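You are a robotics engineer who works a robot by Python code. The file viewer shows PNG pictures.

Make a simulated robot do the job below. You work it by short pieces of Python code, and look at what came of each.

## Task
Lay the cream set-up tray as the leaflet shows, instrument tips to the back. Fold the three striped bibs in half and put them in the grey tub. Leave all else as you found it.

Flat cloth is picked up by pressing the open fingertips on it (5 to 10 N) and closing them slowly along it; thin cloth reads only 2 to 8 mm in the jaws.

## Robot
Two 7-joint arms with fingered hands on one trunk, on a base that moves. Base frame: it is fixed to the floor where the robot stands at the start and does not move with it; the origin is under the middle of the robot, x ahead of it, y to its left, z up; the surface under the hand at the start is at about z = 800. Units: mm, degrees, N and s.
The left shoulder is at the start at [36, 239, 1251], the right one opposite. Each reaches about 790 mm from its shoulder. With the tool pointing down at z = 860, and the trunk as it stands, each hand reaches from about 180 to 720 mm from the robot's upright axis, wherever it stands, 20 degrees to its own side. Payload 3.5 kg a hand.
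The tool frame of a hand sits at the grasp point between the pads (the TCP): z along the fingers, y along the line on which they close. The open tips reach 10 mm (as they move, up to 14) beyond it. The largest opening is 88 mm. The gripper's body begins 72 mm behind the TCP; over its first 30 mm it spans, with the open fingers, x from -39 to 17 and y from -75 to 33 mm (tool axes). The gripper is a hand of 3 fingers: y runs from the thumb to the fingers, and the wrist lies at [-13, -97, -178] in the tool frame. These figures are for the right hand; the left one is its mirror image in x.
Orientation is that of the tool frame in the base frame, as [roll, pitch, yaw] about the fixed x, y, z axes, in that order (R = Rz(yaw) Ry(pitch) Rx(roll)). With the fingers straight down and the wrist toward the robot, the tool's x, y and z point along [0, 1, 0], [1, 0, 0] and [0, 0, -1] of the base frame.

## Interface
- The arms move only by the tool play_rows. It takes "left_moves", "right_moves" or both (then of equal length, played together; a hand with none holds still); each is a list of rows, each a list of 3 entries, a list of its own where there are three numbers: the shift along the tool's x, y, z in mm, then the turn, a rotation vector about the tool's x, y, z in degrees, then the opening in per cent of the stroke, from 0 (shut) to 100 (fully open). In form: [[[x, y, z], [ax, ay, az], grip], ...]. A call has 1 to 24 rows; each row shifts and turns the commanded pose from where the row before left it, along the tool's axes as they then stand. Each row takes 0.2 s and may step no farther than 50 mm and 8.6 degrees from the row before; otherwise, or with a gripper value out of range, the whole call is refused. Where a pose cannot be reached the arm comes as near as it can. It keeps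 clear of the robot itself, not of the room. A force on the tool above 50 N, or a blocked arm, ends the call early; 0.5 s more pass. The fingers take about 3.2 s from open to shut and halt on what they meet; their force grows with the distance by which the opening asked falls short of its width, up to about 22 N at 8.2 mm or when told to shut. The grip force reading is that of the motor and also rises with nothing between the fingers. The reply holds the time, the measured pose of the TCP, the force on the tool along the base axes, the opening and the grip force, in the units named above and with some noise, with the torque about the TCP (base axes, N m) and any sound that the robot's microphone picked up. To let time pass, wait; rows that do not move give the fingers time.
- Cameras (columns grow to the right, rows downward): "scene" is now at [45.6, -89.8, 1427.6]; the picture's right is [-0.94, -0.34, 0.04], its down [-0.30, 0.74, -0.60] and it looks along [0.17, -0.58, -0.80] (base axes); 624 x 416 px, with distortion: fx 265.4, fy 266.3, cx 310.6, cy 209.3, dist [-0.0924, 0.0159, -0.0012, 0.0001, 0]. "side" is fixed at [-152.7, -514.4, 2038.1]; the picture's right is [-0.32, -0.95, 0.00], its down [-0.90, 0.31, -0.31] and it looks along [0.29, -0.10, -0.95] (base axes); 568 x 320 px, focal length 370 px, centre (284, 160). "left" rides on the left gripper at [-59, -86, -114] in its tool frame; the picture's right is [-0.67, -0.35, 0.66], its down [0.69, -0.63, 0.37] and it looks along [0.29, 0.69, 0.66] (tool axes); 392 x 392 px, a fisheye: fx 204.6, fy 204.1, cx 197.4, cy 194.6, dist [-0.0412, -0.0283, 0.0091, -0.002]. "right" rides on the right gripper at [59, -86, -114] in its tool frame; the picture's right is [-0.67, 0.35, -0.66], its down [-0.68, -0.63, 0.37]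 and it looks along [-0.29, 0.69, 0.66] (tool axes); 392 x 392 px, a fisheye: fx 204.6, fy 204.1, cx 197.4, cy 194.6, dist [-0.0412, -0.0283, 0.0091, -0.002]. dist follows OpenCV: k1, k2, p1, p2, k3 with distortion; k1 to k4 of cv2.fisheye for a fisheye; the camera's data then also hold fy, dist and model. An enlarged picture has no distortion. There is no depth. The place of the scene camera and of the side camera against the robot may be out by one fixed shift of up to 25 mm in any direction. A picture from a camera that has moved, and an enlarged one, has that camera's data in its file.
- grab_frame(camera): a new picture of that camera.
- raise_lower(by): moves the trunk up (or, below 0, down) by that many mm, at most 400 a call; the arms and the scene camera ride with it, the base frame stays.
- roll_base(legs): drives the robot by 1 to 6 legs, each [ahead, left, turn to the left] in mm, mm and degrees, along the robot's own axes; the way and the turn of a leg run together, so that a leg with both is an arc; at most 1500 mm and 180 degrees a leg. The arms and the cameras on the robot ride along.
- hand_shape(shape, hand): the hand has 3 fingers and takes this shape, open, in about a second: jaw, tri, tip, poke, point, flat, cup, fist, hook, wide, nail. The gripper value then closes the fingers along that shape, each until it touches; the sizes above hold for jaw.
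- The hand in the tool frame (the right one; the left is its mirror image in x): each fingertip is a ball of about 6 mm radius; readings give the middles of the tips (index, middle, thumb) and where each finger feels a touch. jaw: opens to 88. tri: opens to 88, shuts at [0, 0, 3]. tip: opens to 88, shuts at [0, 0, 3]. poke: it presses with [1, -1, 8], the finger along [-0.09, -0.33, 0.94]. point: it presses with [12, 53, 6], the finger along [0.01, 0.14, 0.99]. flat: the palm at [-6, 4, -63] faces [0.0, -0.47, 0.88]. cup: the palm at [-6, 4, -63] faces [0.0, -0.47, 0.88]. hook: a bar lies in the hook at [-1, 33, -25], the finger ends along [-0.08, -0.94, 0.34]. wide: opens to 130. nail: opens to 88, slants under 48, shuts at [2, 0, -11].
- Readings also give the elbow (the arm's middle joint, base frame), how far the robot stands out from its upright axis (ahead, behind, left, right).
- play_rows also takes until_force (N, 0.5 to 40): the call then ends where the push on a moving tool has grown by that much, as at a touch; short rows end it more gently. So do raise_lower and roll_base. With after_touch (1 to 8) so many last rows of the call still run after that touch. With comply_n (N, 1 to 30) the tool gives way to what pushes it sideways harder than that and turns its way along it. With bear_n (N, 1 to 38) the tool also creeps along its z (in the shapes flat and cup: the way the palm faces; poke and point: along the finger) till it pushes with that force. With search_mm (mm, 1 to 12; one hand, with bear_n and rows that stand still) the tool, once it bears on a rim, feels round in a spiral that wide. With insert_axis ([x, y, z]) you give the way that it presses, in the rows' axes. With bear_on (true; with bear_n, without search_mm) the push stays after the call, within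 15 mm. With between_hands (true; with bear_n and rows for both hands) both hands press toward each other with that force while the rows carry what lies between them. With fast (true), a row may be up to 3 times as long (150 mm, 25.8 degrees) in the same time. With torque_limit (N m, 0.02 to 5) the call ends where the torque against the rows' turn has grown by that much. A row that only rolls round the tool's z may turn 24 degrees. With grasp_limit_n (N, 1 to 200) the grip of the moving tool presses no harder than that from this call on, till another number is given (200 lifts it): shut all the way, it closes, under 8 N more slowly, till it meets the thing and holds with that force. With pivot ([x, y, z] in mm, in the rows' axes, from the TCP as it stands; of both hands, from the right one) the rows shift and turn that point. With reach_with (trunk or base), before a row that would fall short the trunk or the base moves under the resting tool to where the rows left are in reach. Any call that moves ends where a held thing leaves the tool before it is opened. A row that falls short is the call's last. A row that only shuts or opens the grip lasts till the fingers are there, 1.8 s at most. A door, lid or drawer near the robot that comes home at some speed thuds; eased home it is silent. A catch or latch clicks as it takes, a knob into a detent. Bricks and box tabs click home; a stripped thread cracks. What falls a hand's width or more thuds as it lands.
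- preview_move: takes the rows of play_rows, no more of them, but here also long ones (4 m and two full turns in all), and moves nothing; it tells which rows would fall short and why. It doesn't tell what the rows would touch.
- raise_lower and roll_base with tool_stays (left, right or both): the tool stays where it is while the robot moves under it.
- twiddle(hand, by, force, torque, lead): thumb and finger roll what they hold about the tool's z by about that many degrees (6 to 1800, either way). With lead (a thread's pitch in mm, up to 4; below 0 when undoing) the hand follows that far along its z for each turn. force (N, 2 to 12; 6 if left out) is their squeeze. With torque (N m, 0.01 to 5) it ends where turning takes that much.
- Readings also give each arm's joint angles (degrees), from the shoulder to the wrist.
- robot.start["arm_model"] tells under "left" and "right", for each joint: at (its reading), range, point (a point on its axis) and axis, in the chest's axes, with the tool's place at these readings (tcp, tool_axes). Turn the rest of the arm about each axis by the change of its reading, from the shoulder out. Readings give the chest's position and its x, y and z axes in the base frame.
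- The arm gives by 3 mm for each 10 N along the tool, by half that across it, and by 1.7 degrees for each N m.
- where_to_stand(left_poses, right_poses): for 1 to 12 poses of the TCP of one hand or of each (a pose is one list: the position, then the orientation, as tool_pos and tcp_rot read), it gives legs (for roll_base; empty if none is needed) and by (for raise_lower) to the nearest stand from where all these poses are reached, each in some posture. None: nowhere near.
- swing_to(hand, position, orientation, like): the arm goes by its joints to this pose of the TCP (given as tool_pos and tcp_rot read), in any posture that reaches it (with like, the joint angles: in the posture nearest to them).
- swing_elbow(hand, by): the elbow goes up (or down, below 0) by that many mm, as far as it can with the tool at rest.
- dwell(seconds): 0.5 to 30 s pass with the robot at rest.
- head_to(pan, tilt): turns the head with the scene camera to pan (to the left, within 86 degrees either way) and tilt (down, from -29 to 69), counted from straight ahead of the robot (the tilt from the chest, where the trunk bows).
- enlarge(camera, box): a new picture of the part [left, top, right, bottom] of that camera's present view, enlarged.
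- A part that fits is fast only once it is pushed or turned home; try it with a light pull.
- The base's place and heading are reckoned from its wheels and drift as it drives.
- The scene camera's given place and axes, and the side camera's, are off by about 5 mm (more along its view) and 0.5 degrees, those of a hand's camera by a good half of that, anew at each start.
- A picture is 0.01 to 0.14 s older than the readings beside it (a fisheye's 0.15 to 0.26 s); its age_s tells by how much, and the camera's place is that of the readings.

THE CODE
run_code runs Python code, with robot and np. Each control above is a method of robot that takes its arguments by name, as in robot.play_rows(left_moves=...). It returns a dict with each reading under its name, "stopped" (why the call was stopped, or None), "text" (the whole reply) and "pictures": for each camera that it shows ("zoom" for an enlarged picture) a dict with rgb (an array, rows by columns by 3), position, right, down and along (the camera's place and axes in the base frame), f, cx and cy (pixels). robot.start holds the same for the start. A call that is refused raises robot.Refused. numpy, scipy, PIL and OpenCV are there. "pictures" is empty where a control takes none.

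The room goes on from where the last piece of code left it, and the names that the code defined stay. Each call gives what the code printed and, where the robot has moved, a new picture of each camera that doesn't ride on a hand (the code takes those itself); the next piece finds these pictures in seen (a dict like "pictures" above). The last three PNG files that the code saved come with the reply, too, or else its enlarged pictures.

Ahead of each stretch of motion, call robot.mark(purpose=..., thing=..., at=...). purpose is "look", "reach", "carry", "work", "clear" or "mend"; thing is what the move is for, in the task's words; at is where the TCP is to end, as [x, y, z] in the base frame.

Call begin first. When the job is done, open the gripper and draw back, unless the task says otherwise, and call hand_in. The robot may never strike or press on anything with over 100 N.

Request:
begin()

```text
The code runs in /workdir/runs/start0.
clock: 0.0
left_tool_pos: [442.3, -28.2, 1010.4]
left_tcp_rot: [-179.9, -0.1, 90.0]
left_force: [0.0, 0.0, 0.0]
left_wrist_torque: [0.0, 0.0, 0.0]
left_finger_gap: 87.7
left_grip_force: 0.0
left_shape: jaw
left_fingertips: [[-5.1, 49.2, 1.8], [8.8, 50.5, 3.1], [0.1, -49.4, 1.2]]
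left_joint angles: [35.5, -10.1, -29.9, 104.9, 35.5, -135.9, 85.9]
left_elbow: [197.0, 154.0, 1009.0]
right_tool_pos: [272.2, -393.1, 954.7]
right_tcp_rot: [-179.8, 0.0, 90.1]
right_force: [0.0, 0.0, 0.0]
right_wrist_torque: [0.0, 0.0, 0.0]
right_finger_gap: 87.7
right_grip_force: 0.0
right_shape: jaw
right_fingertips: [[4.5, 49.5, 1.8], [-9.2, 49.7, 2.7], [0.0, -50.0, 0.6]]
right_joint angles: [-58.0, 94.8, 21.2, 137.8, 36.9, -41.2, 81.1]
right_elbow: [-22.0, -536.0, 1297.0]
trunk travel left (down, up): [-324.0, 131.0]
robot x, y, heading: [-2.6, -1.1, -0.1]
stands out: [510.0, 230.0, 310.0, 600.0]
chest position: [-14.5, -2.4, 1248.4]
chest axes: [[0.9988, 0.0001, -0.0481], [0.0, 1.0, 0.0019], [0.0481, -0.0019, 0.9988]]
head pan, tilt: [-70.2, 52.1]
at 0 s; pictures: scene, side
```

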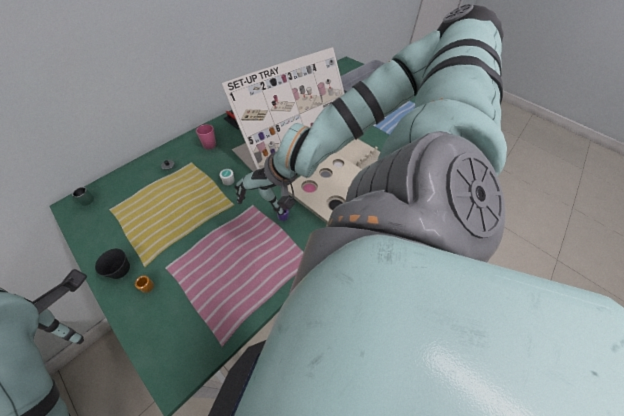

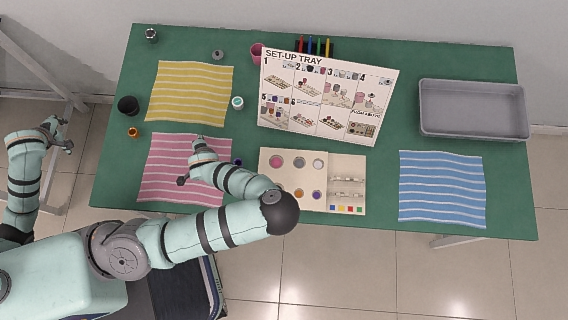

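```python
from PIL import Image
print(robot.start.keys())
for k,v in robot.start['pictures'].items():
    print(k,{a:b for a,b in v.items() if a!='rgb'})
def save(p,name,scale=1):
    im=Image.fromarray(np.asarray(p['rgb']).astype(np.uint8))
    if scale!=1: im=im.resize((int(im.width*scale),int(im.height*scale)),Image.LANCZOS)
    im.save(name)
r=robot.enlarge(camera='side',box=[250,30,410,150]); z1=r['pictures']['zoom']; save(z1,'a.png')
print({a:b for a,b in z1.items() if a!='rgb'}, z1['rgb'].shape)
r=robot.enlarge(camera='side',box=[245,135,380,225]); z2=r['pictures']['zoom']; save(z2,'b.png')
r=robot.enlarge(camera='side',box=[100,15,280,150]); z3=r['pictures']['zoom']; save(z3,'c.png')
print(robot.start['arm_model'])
```

```text
dict_keys(['stopped', 'text', 'clock', 'left_tool_pos', 'left_tcp_rot', 'left_force', 'left_wrist_torque', 'left_finger_gap', 'left_grip_force', 'left_shape', 'left_fingertips', 'left_joint angles', 'left_elbow', 'right_tool_pos', 'right_tcp_rot', 'right_force', 'right_wrist_torque', 'right_finger_gap', 'right_grip_force', 'right_shape', 'right_fingertips', 'right_joint angles', 'right_elbow', 'trunk travel left (down, up)', 'robot x, y, heading', 'stands out', 'chest position', 'chest axes', 'head pan, tilt', 'pictures', 'arm_model'])
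scene {'position': array([  45.6,  -89.8, 1427.6]), 'right': array([-0.9398, -0.3387,  0.0446]), 'down': array([-0.2964,  0.7434, -0.5996]), 'along': array([ 0.1699, -0.5767, -0.7991]), 'f': 265.4, 'cx': 310.6, 'cy': 209.3, 'fy': 266.3, 'dist': array([-0.0924,  0.0159, -0.0012,  0.0001,  0.    ]), 'model': 'radial', 'age_s': 0.022}
right {'position': array([ 187.5, -333.7, 1069.5]), 'right': array([ 0.3527, -0.6691,  0.6541]), 'down': array([-0.6287, -0.6872, -0.3639]), 'along': array([ 0.693 , -0.2829, -0.6632]), 'f': 204.6, 'cx': 197.4, 'cy': 194.6, 'fy': 204.1, 'dist': array([-0.0412, -0.0283,  0.0091, -0.002 ]), 'model': 'fisheye', 'age_s': 0.208}
left {'position': array([ 357.1,  -87.4, 1124.5]), 'right': array([-0.3485, -0.6695, -0.656 ]), 'down': array([-0.6314,  0.685 , -0.3636]), 'along': array([ 0.6928,  0.2875, -0.6614]), 'f': 204.6, 'cx': 197.4, 'cy': 194.6, 'fy': 204.1, 'dist': array([-0.0412, -0.0283,  0.0091, -0.002 ]), 'model': 'fisheye', 'age_s': 0.23}
side {'position': array([-152.7, -514.4, 2038.1]), 'right': array([-0.3235, -0.9462,  0.    ]), 'down': array([-0.9011,  0.3081, -0.3051]), 'along': array([ 0.2887, -0.0987, -0.9523]), 'f': 369.5, 'cx': 284.0, 'cy': 160.0, 'age_s': 0.049}
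{'position': array([-152.7, -514.4, 2038.1]), 'right': array([-0.3235, -0.9462,  0.    ]), 'down': array([-0.9011,  0.3081, -0.3051]), 'along': array([ 0.2887, -0.0987, -0.9523]), 'f': 985.4, 'cx': 161.3, 'cy': 346.7, 'age_s': 0.049} (320, 568, 3)
{'left': {'at': [35.5, -10.08, -29.86, 104.94, 35.46, -135.86, 85.85], 'range': [[-66.0, 170.0], [-23.0, 147.0], [-147.0, 147.0], [2.0, 144.0], [-164.0, 164.0], [-164.0, 164.0], [-172.0, 172.0]], 'point': [[38.6, 175.4, 0.8], [50.2, 241.7, 4.2], [96.9, 221.3, -70.4], [222.4, 155.7, -229.1], [279.6, 94.8, -182.0], [361.3, -11.4, -41.1], [396.4, -11.5, -83.4]], 'axis': [[0.0002, -0.9559, -0.2937], [0.8135, -0.1706, 0.5559], [-0.517, 0.2255, 0.8258], [-0.6359, -0.7469, -0.1942], [-0.4203, 0.5462, -0.7245], [-0.9839, -0.0632, -0.1672], [-0.6391, 0.0013, 0.7691]], 'slides': [False, False, False, False, False, False, False], 'tcp': [466.5, -24.4, -214.1], 'tool_axes': [[-0.0003, 1.0, -0.0019], [0.9989, 0.0003, 0.0475], [0.0475, -0.0019, -0.9989]]}, 'right': {'at': [-58.01, 94.82, 21.23, 137.81, 36.95, -41.17, 81.13], 'range': [[-66.0, 170.0], [-23.0, 147.0], [-147.0, 147.0], [2.0, 144.0], [-164.0, 164.0], [-164.0, 164.0], [-172.0, 172.0]], 'point': [[38.6, -170.7, 1.5], [21.7, -235.3, 10.5], [5.3, -322.6, 26.9], [-10.2, -533.6, 49.3], [64.4, -507.8, -5.2], [194.4, -401.7, -103.4], [229.4, -401.8, -145.8]], 'axis': [[-0.0004, -0.9548, 0.2973], [-0.5305, 0.2522, 0.8093], [-0.182, -0.9663, 0.1819], [0.5795, 0.044, 0.8138], [0.6683, 0.5457, -0.5055], [0.9781, -0.1321, 0.161], [0.6379, -0.0019, -0.7701]], 'slides': [False, False, False, False, False, False, False], 'tcp': [299.3, -389.5, -276.7], 'tool_axes': [[-0.0009, 1.0, -0.0032], [0.9989, 0.001, 0.046], [0.046, -0.0031, -0.9989]]}}
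at 0 s; pictures: a.png, b.png, c.png
```

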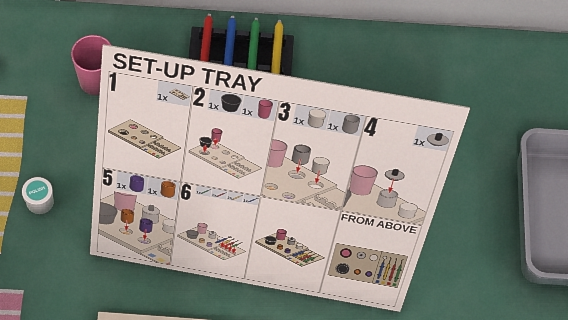

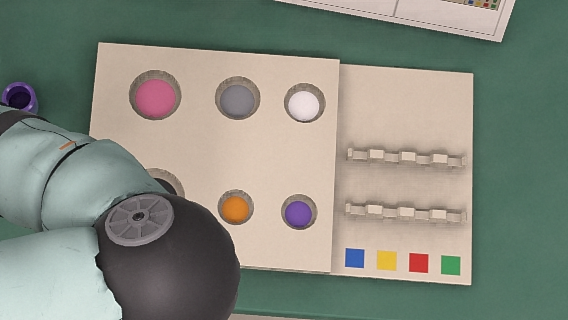

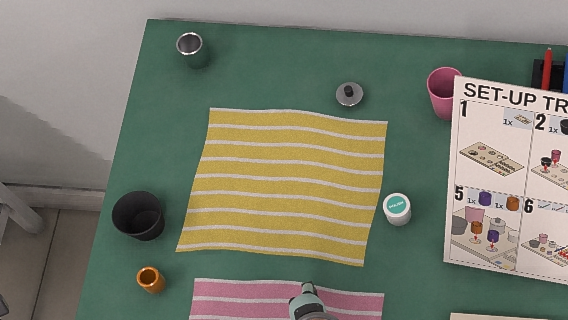

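```python
def zoom(cam,box,name=None,scale=1):
    r=robot.enlarge(camera=cam,box=box); z=r['pictures']['zoom']
    if name: save(z,name,scale)
    return z
zoom('side',[258,52,338,97],'a.png',2)
zoom('side',[320,58,400,115],'b.png',2)
zoom('side',[254,90,334,140],'c.png',2)
```

```text
at 0 s; pictures: a.png, b.png, c.png
```

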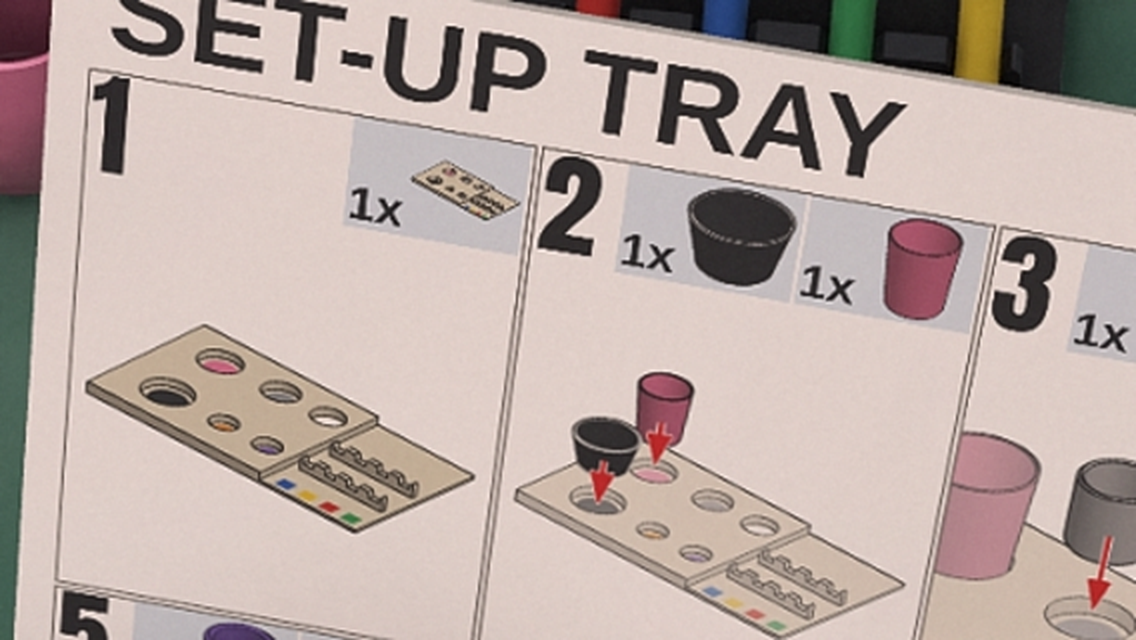

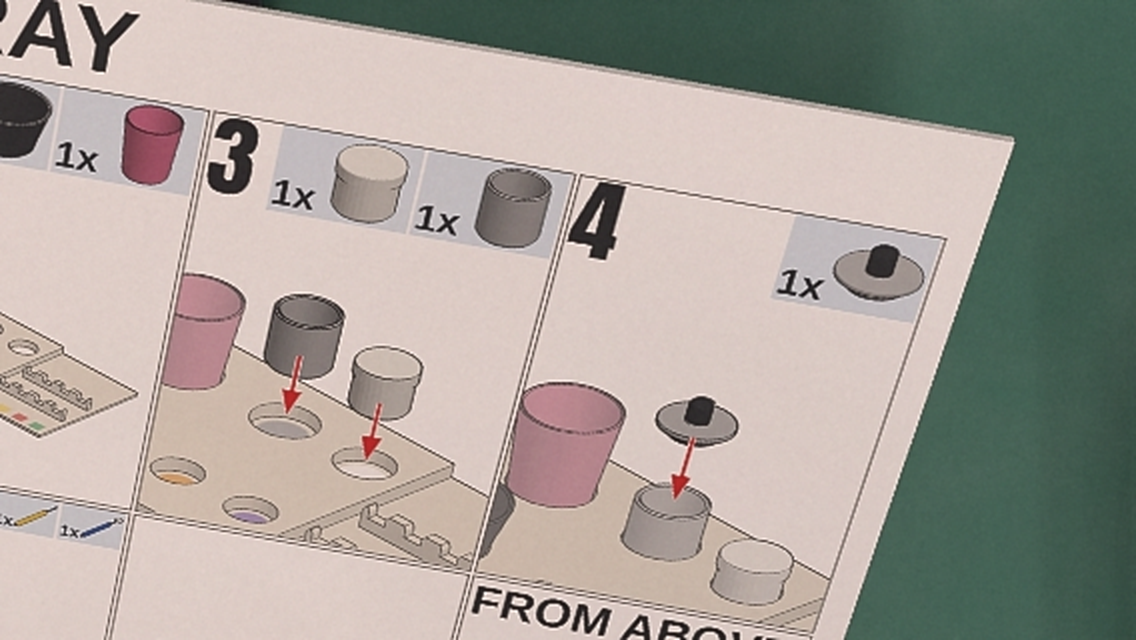

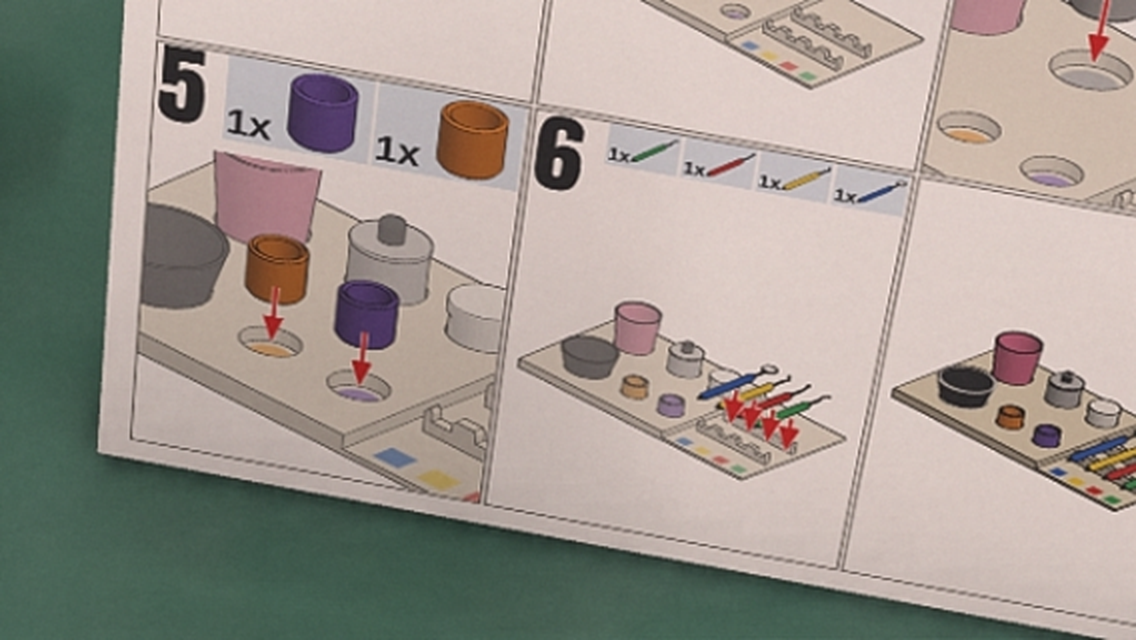

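```python
zoom('side',[315,100,395,148],'a.png',2)
zoom('side',[280,25,350,65],'b.png',2)
zoom('scene',[215,40,355,170],'c.png',2)
```

```text
at 0 s; pictures: a.png, b.png, c.png
```

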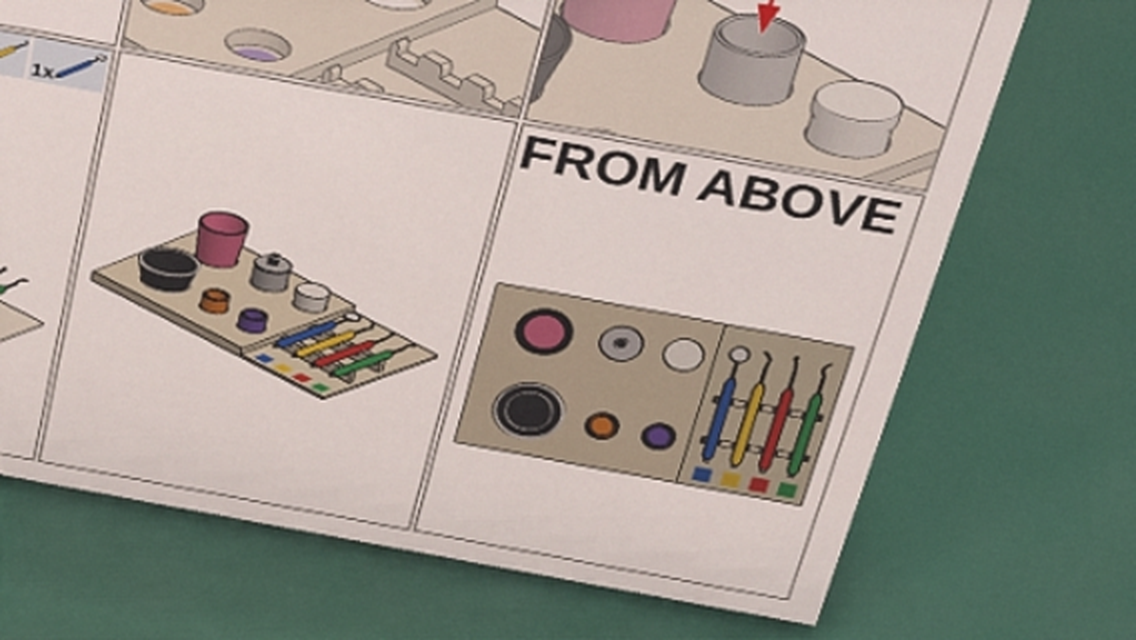

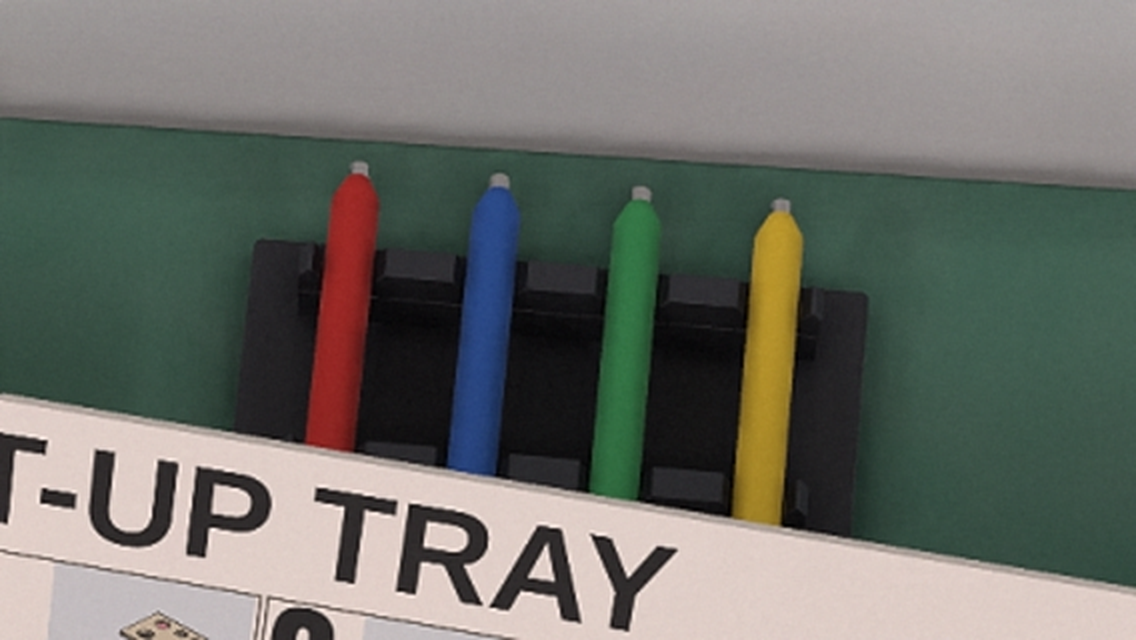

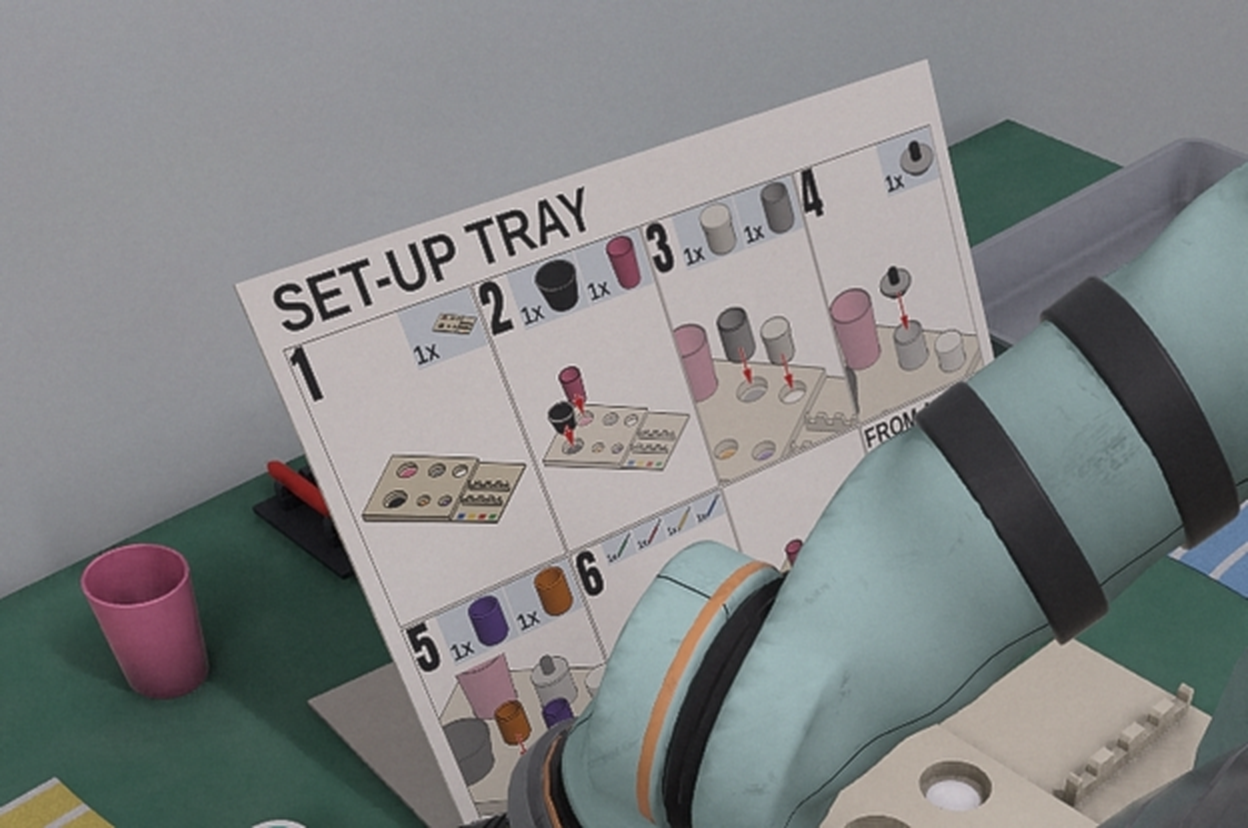

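```python
import cv2
from scipy.spatial.transform import Rotation as Rot
np.set_printoptions(precision=1,suppress=True,linewidth=160)
def ray(p,u,v):
    fx=p['f']; fy=p.get('fy',fx)
    K=np.array([[fx,0,p['cx']],[0,fy,p['cy']],[0,0,1.]])
    m=p.get('model')
    pt=np.array([[[u,v]]],float)
    if m=='fisheye':
        x=(u-p['cx'])/fx; y=(v-p['cy'])/fy
        td=np.hypot(x,y); k=p['dist']; t=td
        for _ in range(30):
            f=t*(1+k[0]*t**2+k[1]*t**4+k[2]*t**6+k[3]*t**8)-td
            df=1+3*k[0]*t**2+5*k[1]*t**4+7*k[2]*t**6+9*k[3]*t**8
            t-=f/df
        s=np.sin(t)/td if td>1e-9 else 1
        d=x*s*p['right']+y*s*p['down']+np.cos(t)*p['along']
        return np.array(p['position'],float),d/np.linalg.norm(d)
    elif m=='radial':
        x,y=cv2.undistortPointsIter(pt,K,np.array(p['dist'],float),None,None,(3,50,1e-9))[0,0]
    else:
        x=(u-p['cx'])/fx; y=(v-p['cy'])/fy
    d=x*p['right']+y*p['down']+p['along']
    return np.array(p['position'],float),d/np.linalg.norm(d)
def onz(p,u,v,z=800):
    o,d=ray(p,u,v); return o+d*(z-o[2])/d[2]
def proj(p,X):
    X=np.atleast_2d(np.array(X,float))-p['position']
    c=np.stack([X@p['right'],X@p['down'],X@p['along']],1)
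    fx=p['f']; fy=p.get('fy',fx); m=p.get('model')
    if m=='fisheye':
        r=np.hypot(c[:,0],c[:,1]); t=np.arctan2(r,c[:,2]); k=p['dist']
        td=t*(1+k[0]*t**2+k[1]*t**4+k[2]*t**6+k[3]*t**8)
        x=c[:,0]/r*td; y=c[:,1]/r*td
    else:
        x=c[:,0]/c[:,2]; y=c[:,1]/c[:,2]
        if m=='radial':
            k1,k2,p1,p2,k3=p['dist']; r2=x*x+y*y; g=1+k1*r2+k2*r2**2+k3*r2**3
            x,y=x*g+2*p1*x*y+p2*(r2+2*x*x), y*g+p1*(r2+2*y*y)+2*p2*x*y
    return np.stack([x*fx+p['cx'],y*fy+p['cy']],1)
def tri(*obs):
    A=np.zeros((3,3)); b=np.zeros(3); rs=[]
    for p,u,v in obs:
        o,d=ray(p,u,v); M=np.eye(3)-np.outer(d,d); A+=M; b+=M@o; rs.append((o,M))
    X=np.linalg.solve(A,b)
    return X,[float(np.round(np.linalg.norm(M@(X-o)),1)) for o,M in rs]
S0=robot.start['pictures']['side']; C0=robot.start['pictures']['scene']
pts={'tabBL':(133,23),'tabBR':(514,46),'tabFR':(538,240),'tabFL':(89,206),'trayBL':(260,147),'trayBR':(366,155),'trayFR':(365,215),'bowl':(128,105),'orange':(133,132),'pot':(151,35),'lid':(217,55),'cup':(258,55),'jar':(237,103),'purple':(237,162),'leafFL':(257,125),'leafFR':(374,146),'tub':(474,110),'blue':(442,189),'pink':(185,170),'yellow':(190,93),'rack':(315,50)}
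for k,(u,v) in pts.items(): print(k,onz(S0,u,v))
print('table corner',tri((S0,133,23),(C0,50,206)))
print('leaf TL',tri((S0,263,47),(C0,222.5,84.5)),'TR',tri((S0,400,70),(C0,331.7,49.5)))
print('yellow corners',tri((S0,158.5,61),(C0,110,209)),tri((S0,233.5,66),(C0,193,162)),tri((S0,145,121),(C0,145,266)),tri((S0,224,127),(C0,234,205)))
save(robot.start['pictures']['left'],'a.png',2);save(robot.start['pictures']['right'],'b.png',2); save(S0,'c.png',2.5)
```

```text
tabBL [ 961.2 -258.1  800. ]
tabBR [  374.4 -1643.7   800. ]
tabFR [ -309.3 -1344.1   800. ]
tabFL [281.4  34.5 800. ]
trayBL [ 296.2 -577.6  800. ]
trayBR [ 146.5 -922.9  800. ]
trayFR [ -48.9 -837.4  800. ]
bowl [ 611.  -166.4  800. ]
orange [ 499.1 -161.8  800. ]
pot [ 882.6 -313.7  800. ]
lid [ 710.4 -535.4  800. ]
cup [ 659.1 -685.6  800. ]
jar [ 488.6 -549.8  800. ]
purple [ 269.1 -484.1  800. ]
leafFL [ 380.5 -593.2  800. ]
leafFR [ 168.5 -963.   800. ]
tub [  179.3 -1366.4   800. ]
blue [  -51.7 -1122.    800. ]
pink [ 299.7 -304.1  800. ]
yellow [ 584.9 -395.5  800. ]
rack [ 608.7 -902.2  800. ]
table corner (array([ 974.3, -258.7,  776. ]), [7.8, 7.8])
leaf TL (array([ 506.3, -675.3, 1054.5]), [7.1, 7.1]) TR (array([  298.6, -1043.6,  1049.9]), [5.8, 5.8])
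yellow corners (array([ 750.4, -319.3,  797.8]), [8.1, 8.1]) (array([ 632.7, -584.8,  798.4]), [10.0, 10.0]) (array([ 523.4, -213.8,  795.2]), [6.3, 6.3]) (array([ 407.8, -478.5,  792.5]), [6.7, 6.7])
at 0 s; pictures: a.png, b.png, c.png
```

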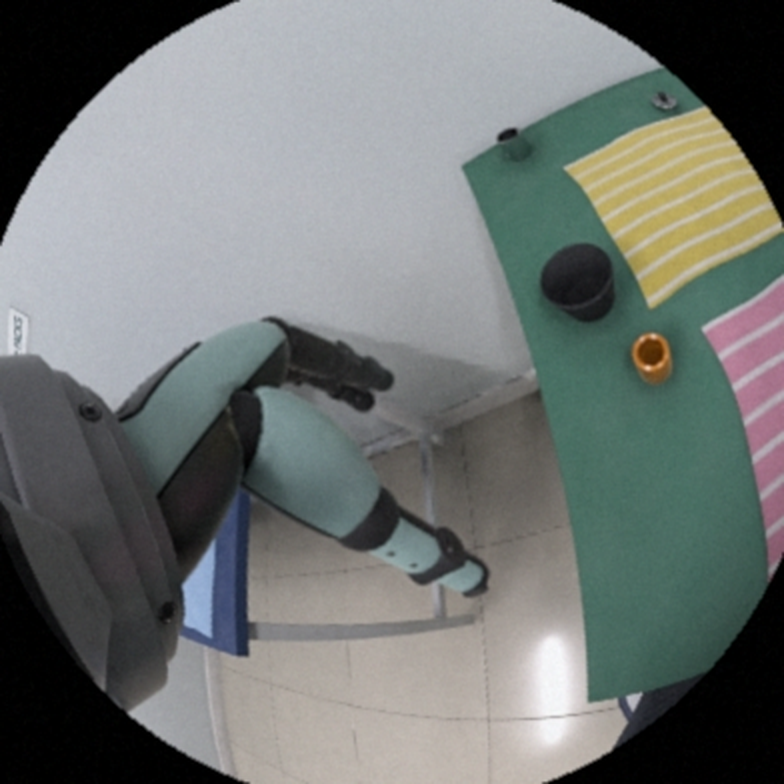

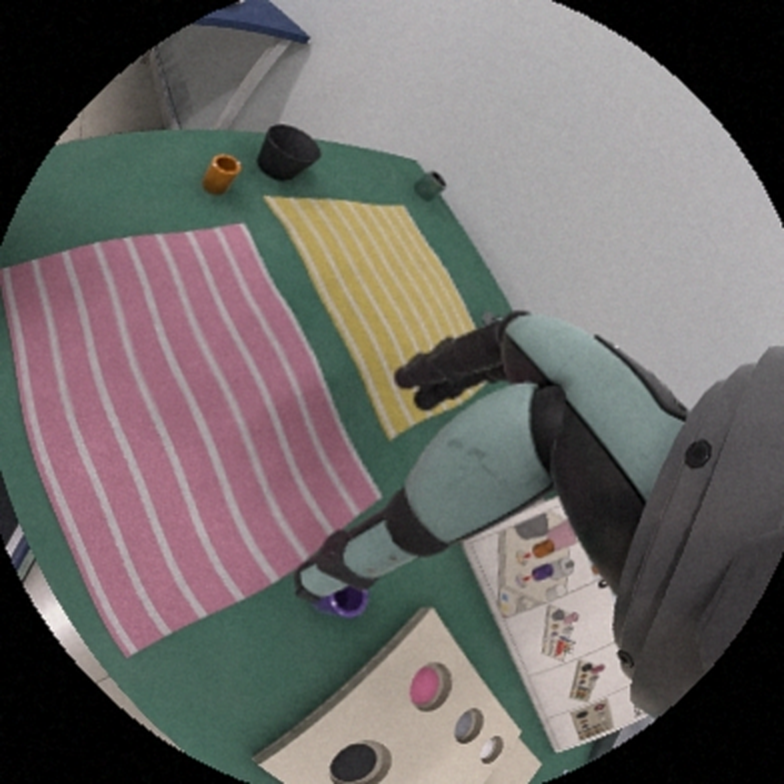

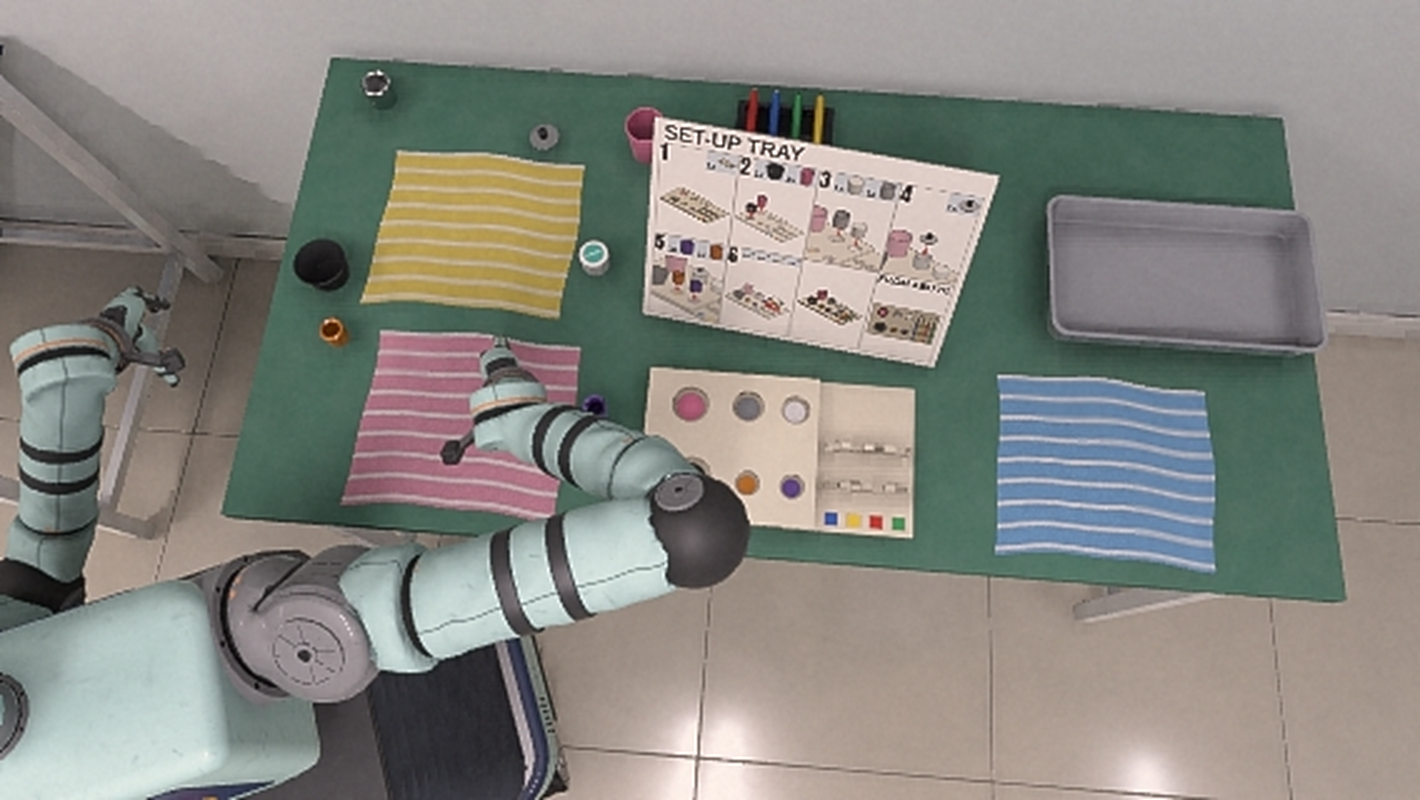

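```python
def mosaic(cam,box,zoomf=4):
    pass
def info(p): return {a:(np.round(b,4) if hasattr(b,'shape') else b) for a,b in p.items() if a!='rgb'}
np.set_printoptions(precision=3)
zr=zoom('right',[0,60,200,260],'a.png',2); print(info(zr),zr['rgb'].shape)
zl=zoom('left',[220,30,392,202],'b.png',2); print(info(zl),zl['rgb'].shape)
zs=zoom('scene',[40,140,280,300],'c.png',2); print(info(zs),zs['rgb'].shape)
np.set_printoptions(precision=1)
import time
```

```text
{'position': array([ 187.5, -333.7, 1069.5]), 'right': array([ 0.353, -0.669,  0.654]), 'down': array([-0.629, -0.687, -0.364]), 'along': array([ 0.693, -0.283, -0.663]), 'f': 141.4, 'cx': 303.0, 'cy': 303.0, 'age_s': 0.208} (392, 392, 3)
{'position': array([ 357.1,  -87.4, 1124.5]), 'right': array([-0.348, -0.669, -0.656]), 'down': array([-0.631,  0.685, -0.364]), 'along': array([ 0.693,  0.287, -0.661]), 'f': 177.7, 'cx': 10.8, 'cy': 380.8, 'age_s': 0.23} (392, 392, 3)
{'position': array([  45.6,  -89.8, 1427.6]), 'right': array([-0.94 , -0.339,  0.045]), 'down': array([-0.296,  0.743, -0.6  ]), 'along': array([ 0.17 , -0.577, -0.799]), 'f': 612.5, 'cx': 694.7, 'cy': 177.8, 'age_s': 0.022} (414, 624, 3)
at 0 s; pictures: a.png, b.png, c.png
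```

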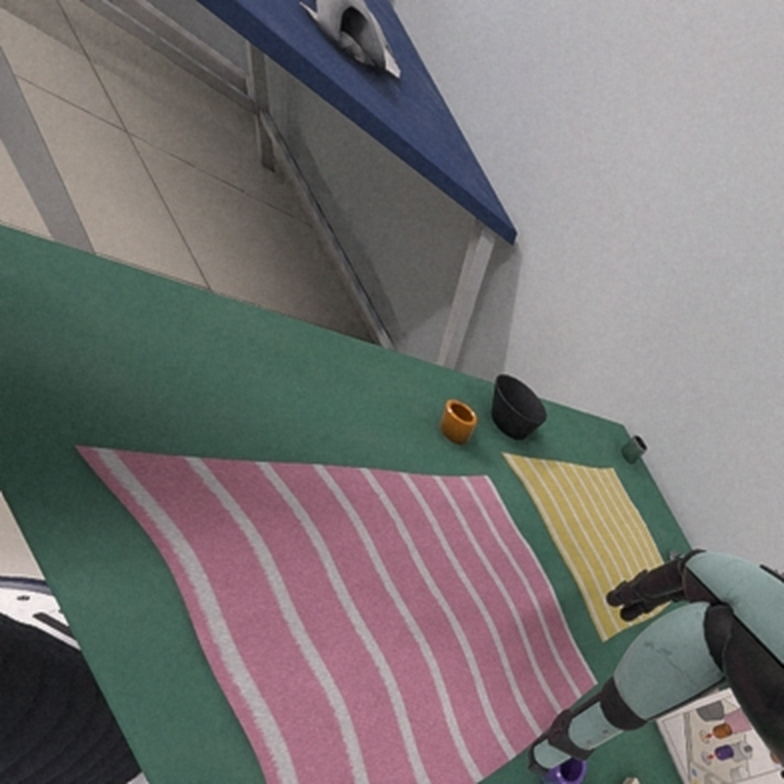

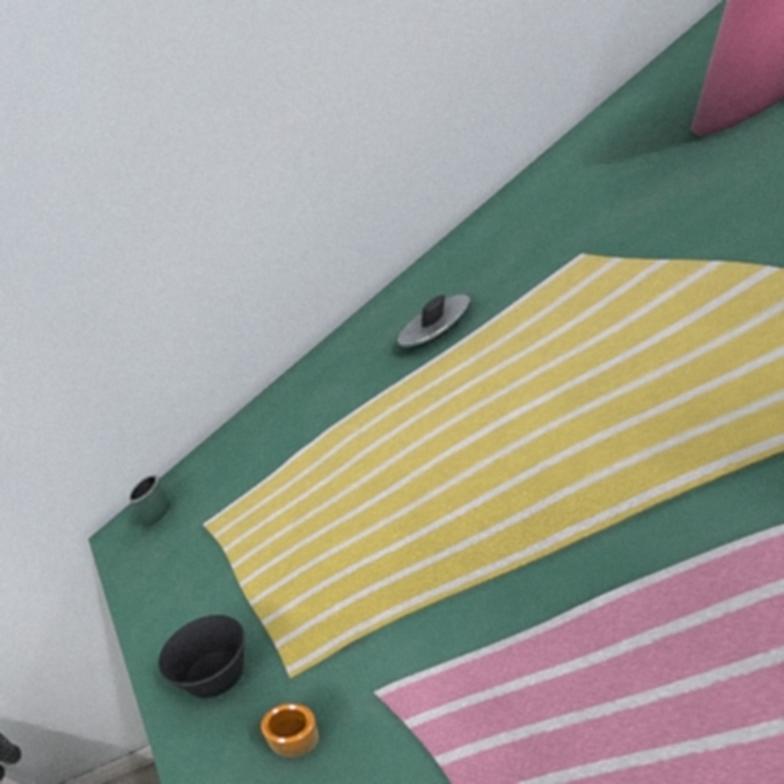

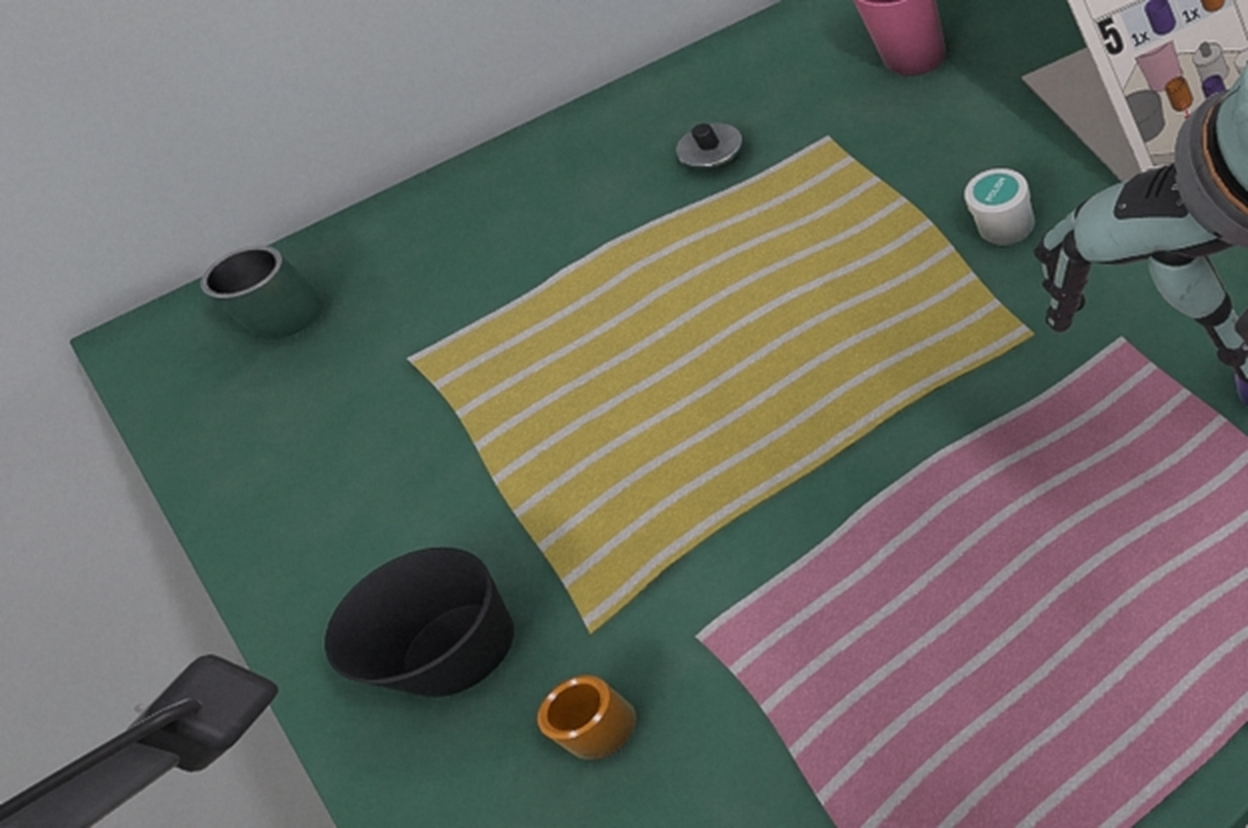

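```python
from PIL import ImageDraw
SIZE={'side':(568,320),'scene':(624,416),'left':(392,392),'right':(392,392)}
def cur(cam): return robot.grab_frame(camera=cam)['pictures'][cam]
def zoom_at(cam,base,X,half,minz=6):
    # enlarged picture that covers a cube of +-half around X
    X=np.array(X,float); h=np.broadcast_to(np.array(half,float),(3,))
    c=np.array([[i,j,k] for i in(-1,1) for j in(-1,1) for k in(-1,1)])*h+X
    uv=proj(base,c); W,H=SIZE[cam]
    lo=uv.min(0); hi=uv.max(0); m=(lo+hi)/2
    w=max(hi[0]-lo[0],W/minz,(hi[1]-lo[1])*W/H); hh=w*H/W
    w=min(w,W); hh=min(hh,H)
    x0=np.clip(m[0]-w/2,0,W-w); y0=np.clip(m[1]-hh/2,0,H-hh)
    return zoom(cam,[int(x0),int(y0),int(min(W,x0+w+1)),int(min(H,y0+hh+1))])
TH=np.radians(-23.1)
TO=np.array([281.4,34.5,0]); TW=np.array([np.cos(TH),np.sin(TH),0]); TU=np.array([np.sin(TH),-np.cos(TH),0]); EZ=np.array([0,0,1.])
def T2B(u,w,z=800): return TO+u*TU+w*TW+z*EZ
def B2T(X): X=np.array(X,float)-TO; return np.stack([X@TU,X@TW,X[...,2]],-1)
def ortho(p,X,half,s=4,U=None,W=None):
    U=TU if U is None else U; W=TW if W is None else W
    hu,hw=np.broadcast_to(half,(2,))
    a=(np.arange(int(2*hu*s))+.5)/s-hu; b=(np.arange(int(2*hw*s))+.5)/s-hw
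    A,Bb=np.meshgrid(a,-b)
    P=np.array(X,float)+A[...,None]*U+Bb[...,None]*W
    uv=proj(p,P.reshape(-1,3)).reshape(A.shape+(2,)).astype(np.float32)
    return cv2.remap(np.asarray(p['rgb']).astype(np.uint8),uv[...,0]-PC,uv[...,1]-PC,cv2.INTER_CUBIC)
PC=0.5
def tile(ims,n,labels=None,cross=True):
    h=max(i.shape[0] for i in ims); w=max(i.shape[1] for i in ims); m=(len(ims)+n-1)//n
    out=Image.new('RGB',(n*(w+4),m*(h+4)),'white'); d=ImageDraw.Draw(out)
    for k,i in enumerate(ims):
        x=(k%n)*(w+4); y=(k//n)*(h+4); out.paste(Image.fromarray(i),(x,y))
        if cross:
            cx=x+i.shape[1]//2; cy=y+i.shape[0]//2
            d.line([cx-6,cy,cx+6,cy],fill='red'); d.line([cx,cy-6,cx,cy+6],fill='red')
        if labels: d.text((x+3,y+2),labels[k],fill='white')
    return out
feat={'tabBL':(133,23),'tabFL':(89,206),'yBL':(158.5,61),'yBR':(233.5,66),'yFL':(145,121),'yFR':(224,127),'pBL':(152,132.5),'pBR':(232,139),'pFL':(137,201),'pFR':(222,207),'leafFL':(257,125),'leafFR':(374,146)}
F0={k:onz(S0,*v) for k,v in feat.items()}
base={c:robot.start['pictures'][c] for c in SIZE}
Z={}; ims=[];labs=[]
for c in SIZE:
    for k,X in F0.items():
        uv=proj(base[c],X)[0]; W_,H_=SIZE[c]
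        if not(0<uv[0]<W_ and 0<uv[1]<H_) or (X-base[c]['position'])@base[c]['along']<50:
            ims.append(np.zeros((200,200,3),np.uint8)); labs.append(c+' '+k); continue
        try:
            Z[c,k]=zoom_at(c,base[c],X,(55,55,1)); ims.append(ortho(Z[c,k],X,40,2.5))
        except robot.Refused as e:
            print(c,k,e); ims.append(np.zeros((200,200,3),np.uint8))
        labs.append(c+' '+k)
n=len(F0)
idx=[i*n+j for i in range(4) for j in range(6)]
tile([ims[i] for i in idx],6,[labs[i] for i in idx]).save('a.png')
idx=[i*n+j for i in range(4) for j in range(6,12)]
tile([ims[i] for i in idx],6,[labs[i] for i in idx]).save('b.png')
```

```text
at 0 s; pictures: a.png, b.png
```

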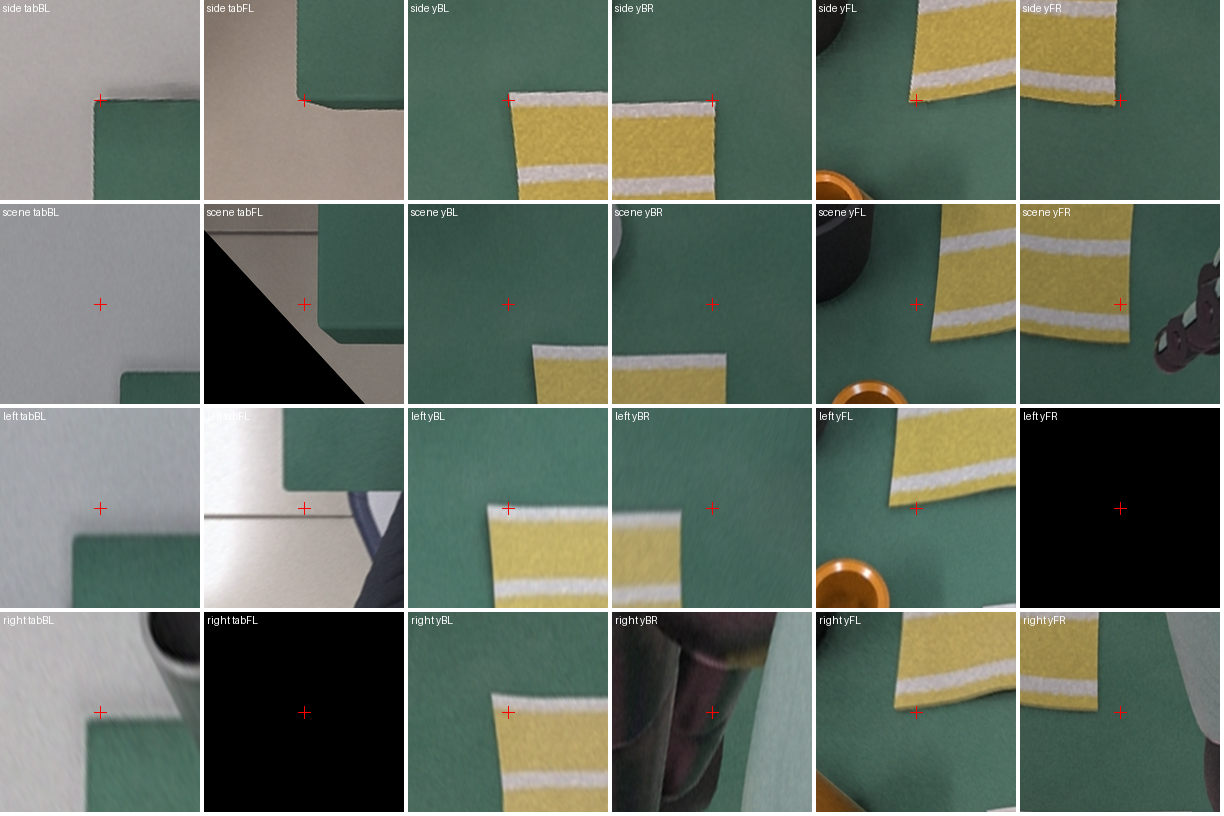

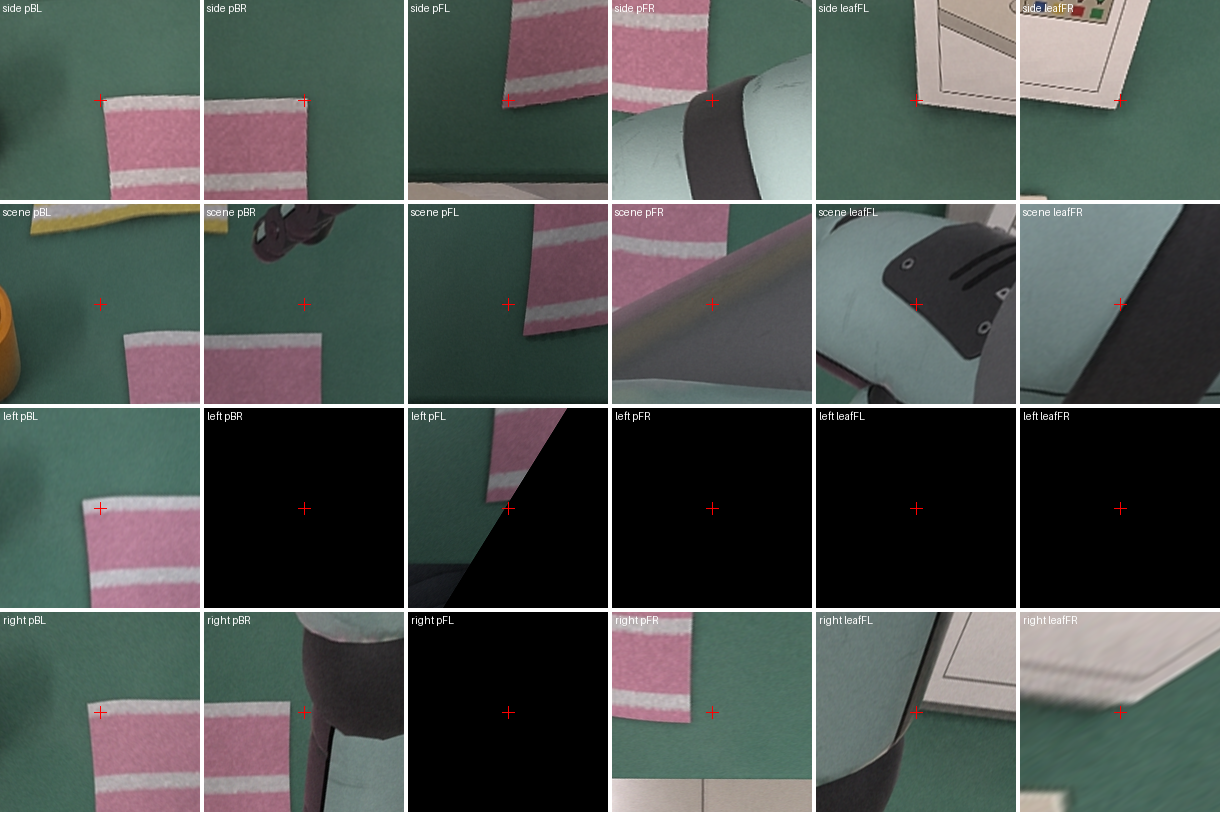

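```python
from scipy.optimize import least_squares
names=list(F0)
rd={'side':{'tabBL':(94,100),'tabFL':(297,96),'yBL':(509,93),'yBR':(715,102),'yFL':(909,101),'yFR':(1114,105),'pBL':(103,98),'pBR':(307,98),'pFL':(502,109)},
'scene':{'tabBL':(120,372),'tabFL':(318,327),'yBL':(532,345),'yBR':(726,354),'yFL':(931,342),'yFR':(1129,343),'pBL':(124,335),'pBR':(322,333),'pFL':(524,335)},
'left':{'tabBL':(72,535),'tabFL':(284,491),'yBL':(488,506),'yBR':(681,512),'yFL':(890,506),'pBL':(83,500),'pFL':(486,502)},
'right':{'tabBL':(86,719),'yBL':(492,694),'yFL':(894,710),'yFR':(1097,711),'pBL':(88,704),'pBR':(290,702)}}
OBS=[]
for c in rd:
    for k,(x,y) in rd[c].items():
        dx=(x%204-100)/2.5; dy=-(y%204-100)/2.5
        X=F0[k]+dx*TU+dy*TW; d=X-base[c]['position']; OBS.append((c,k,d/np.linalg.norm(d)))
def Rm(rpy): return Rot.from_euler('xyz',rpy,degrees=True).as_matrix()
def tips(r,h): return np.array(r[h+'_tool_pos'])+np.array(r[h+'_fingertips'])@Rm(r[h+'_tcp_rot']).T
def view(p,X,half,s=4):
    d=np.array(X,float)-p['position']; d/=np.linalg.norm(d)
    U=p['right']-d*(d@p['right']); U/=np.linalg.norm(U); W=np.cross(U,d)
    return ortho(p,X,half,s,U,W),U,W
ims=[];labs=[];VV=[]
for c in ['side','scene']:
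    for h in ['left','right']:
        T=tips(robot.start,h)
        for i,X in [(0,T[0]),(2,T[2])]:
            z=zoom_at(c,base[c],X,50); im,U,W=view(z,X,50,3); ims.append(im); labs.append(f'{c} {h} {i}'); VV.append((c,X,U,W))
tile(ims,4,labs).save('a.png')
ims=[]
for h in ['left','right']:
    T=tips(robot.start,h)
    for X in T:
        z=zoom_at(h,base[h],X,25); im,U,W=view(z,X,25,6); ims.append(im)
tile(ims,3).save('b.png')
```

```text
at 0 s; pictures: a.png, b.png
```

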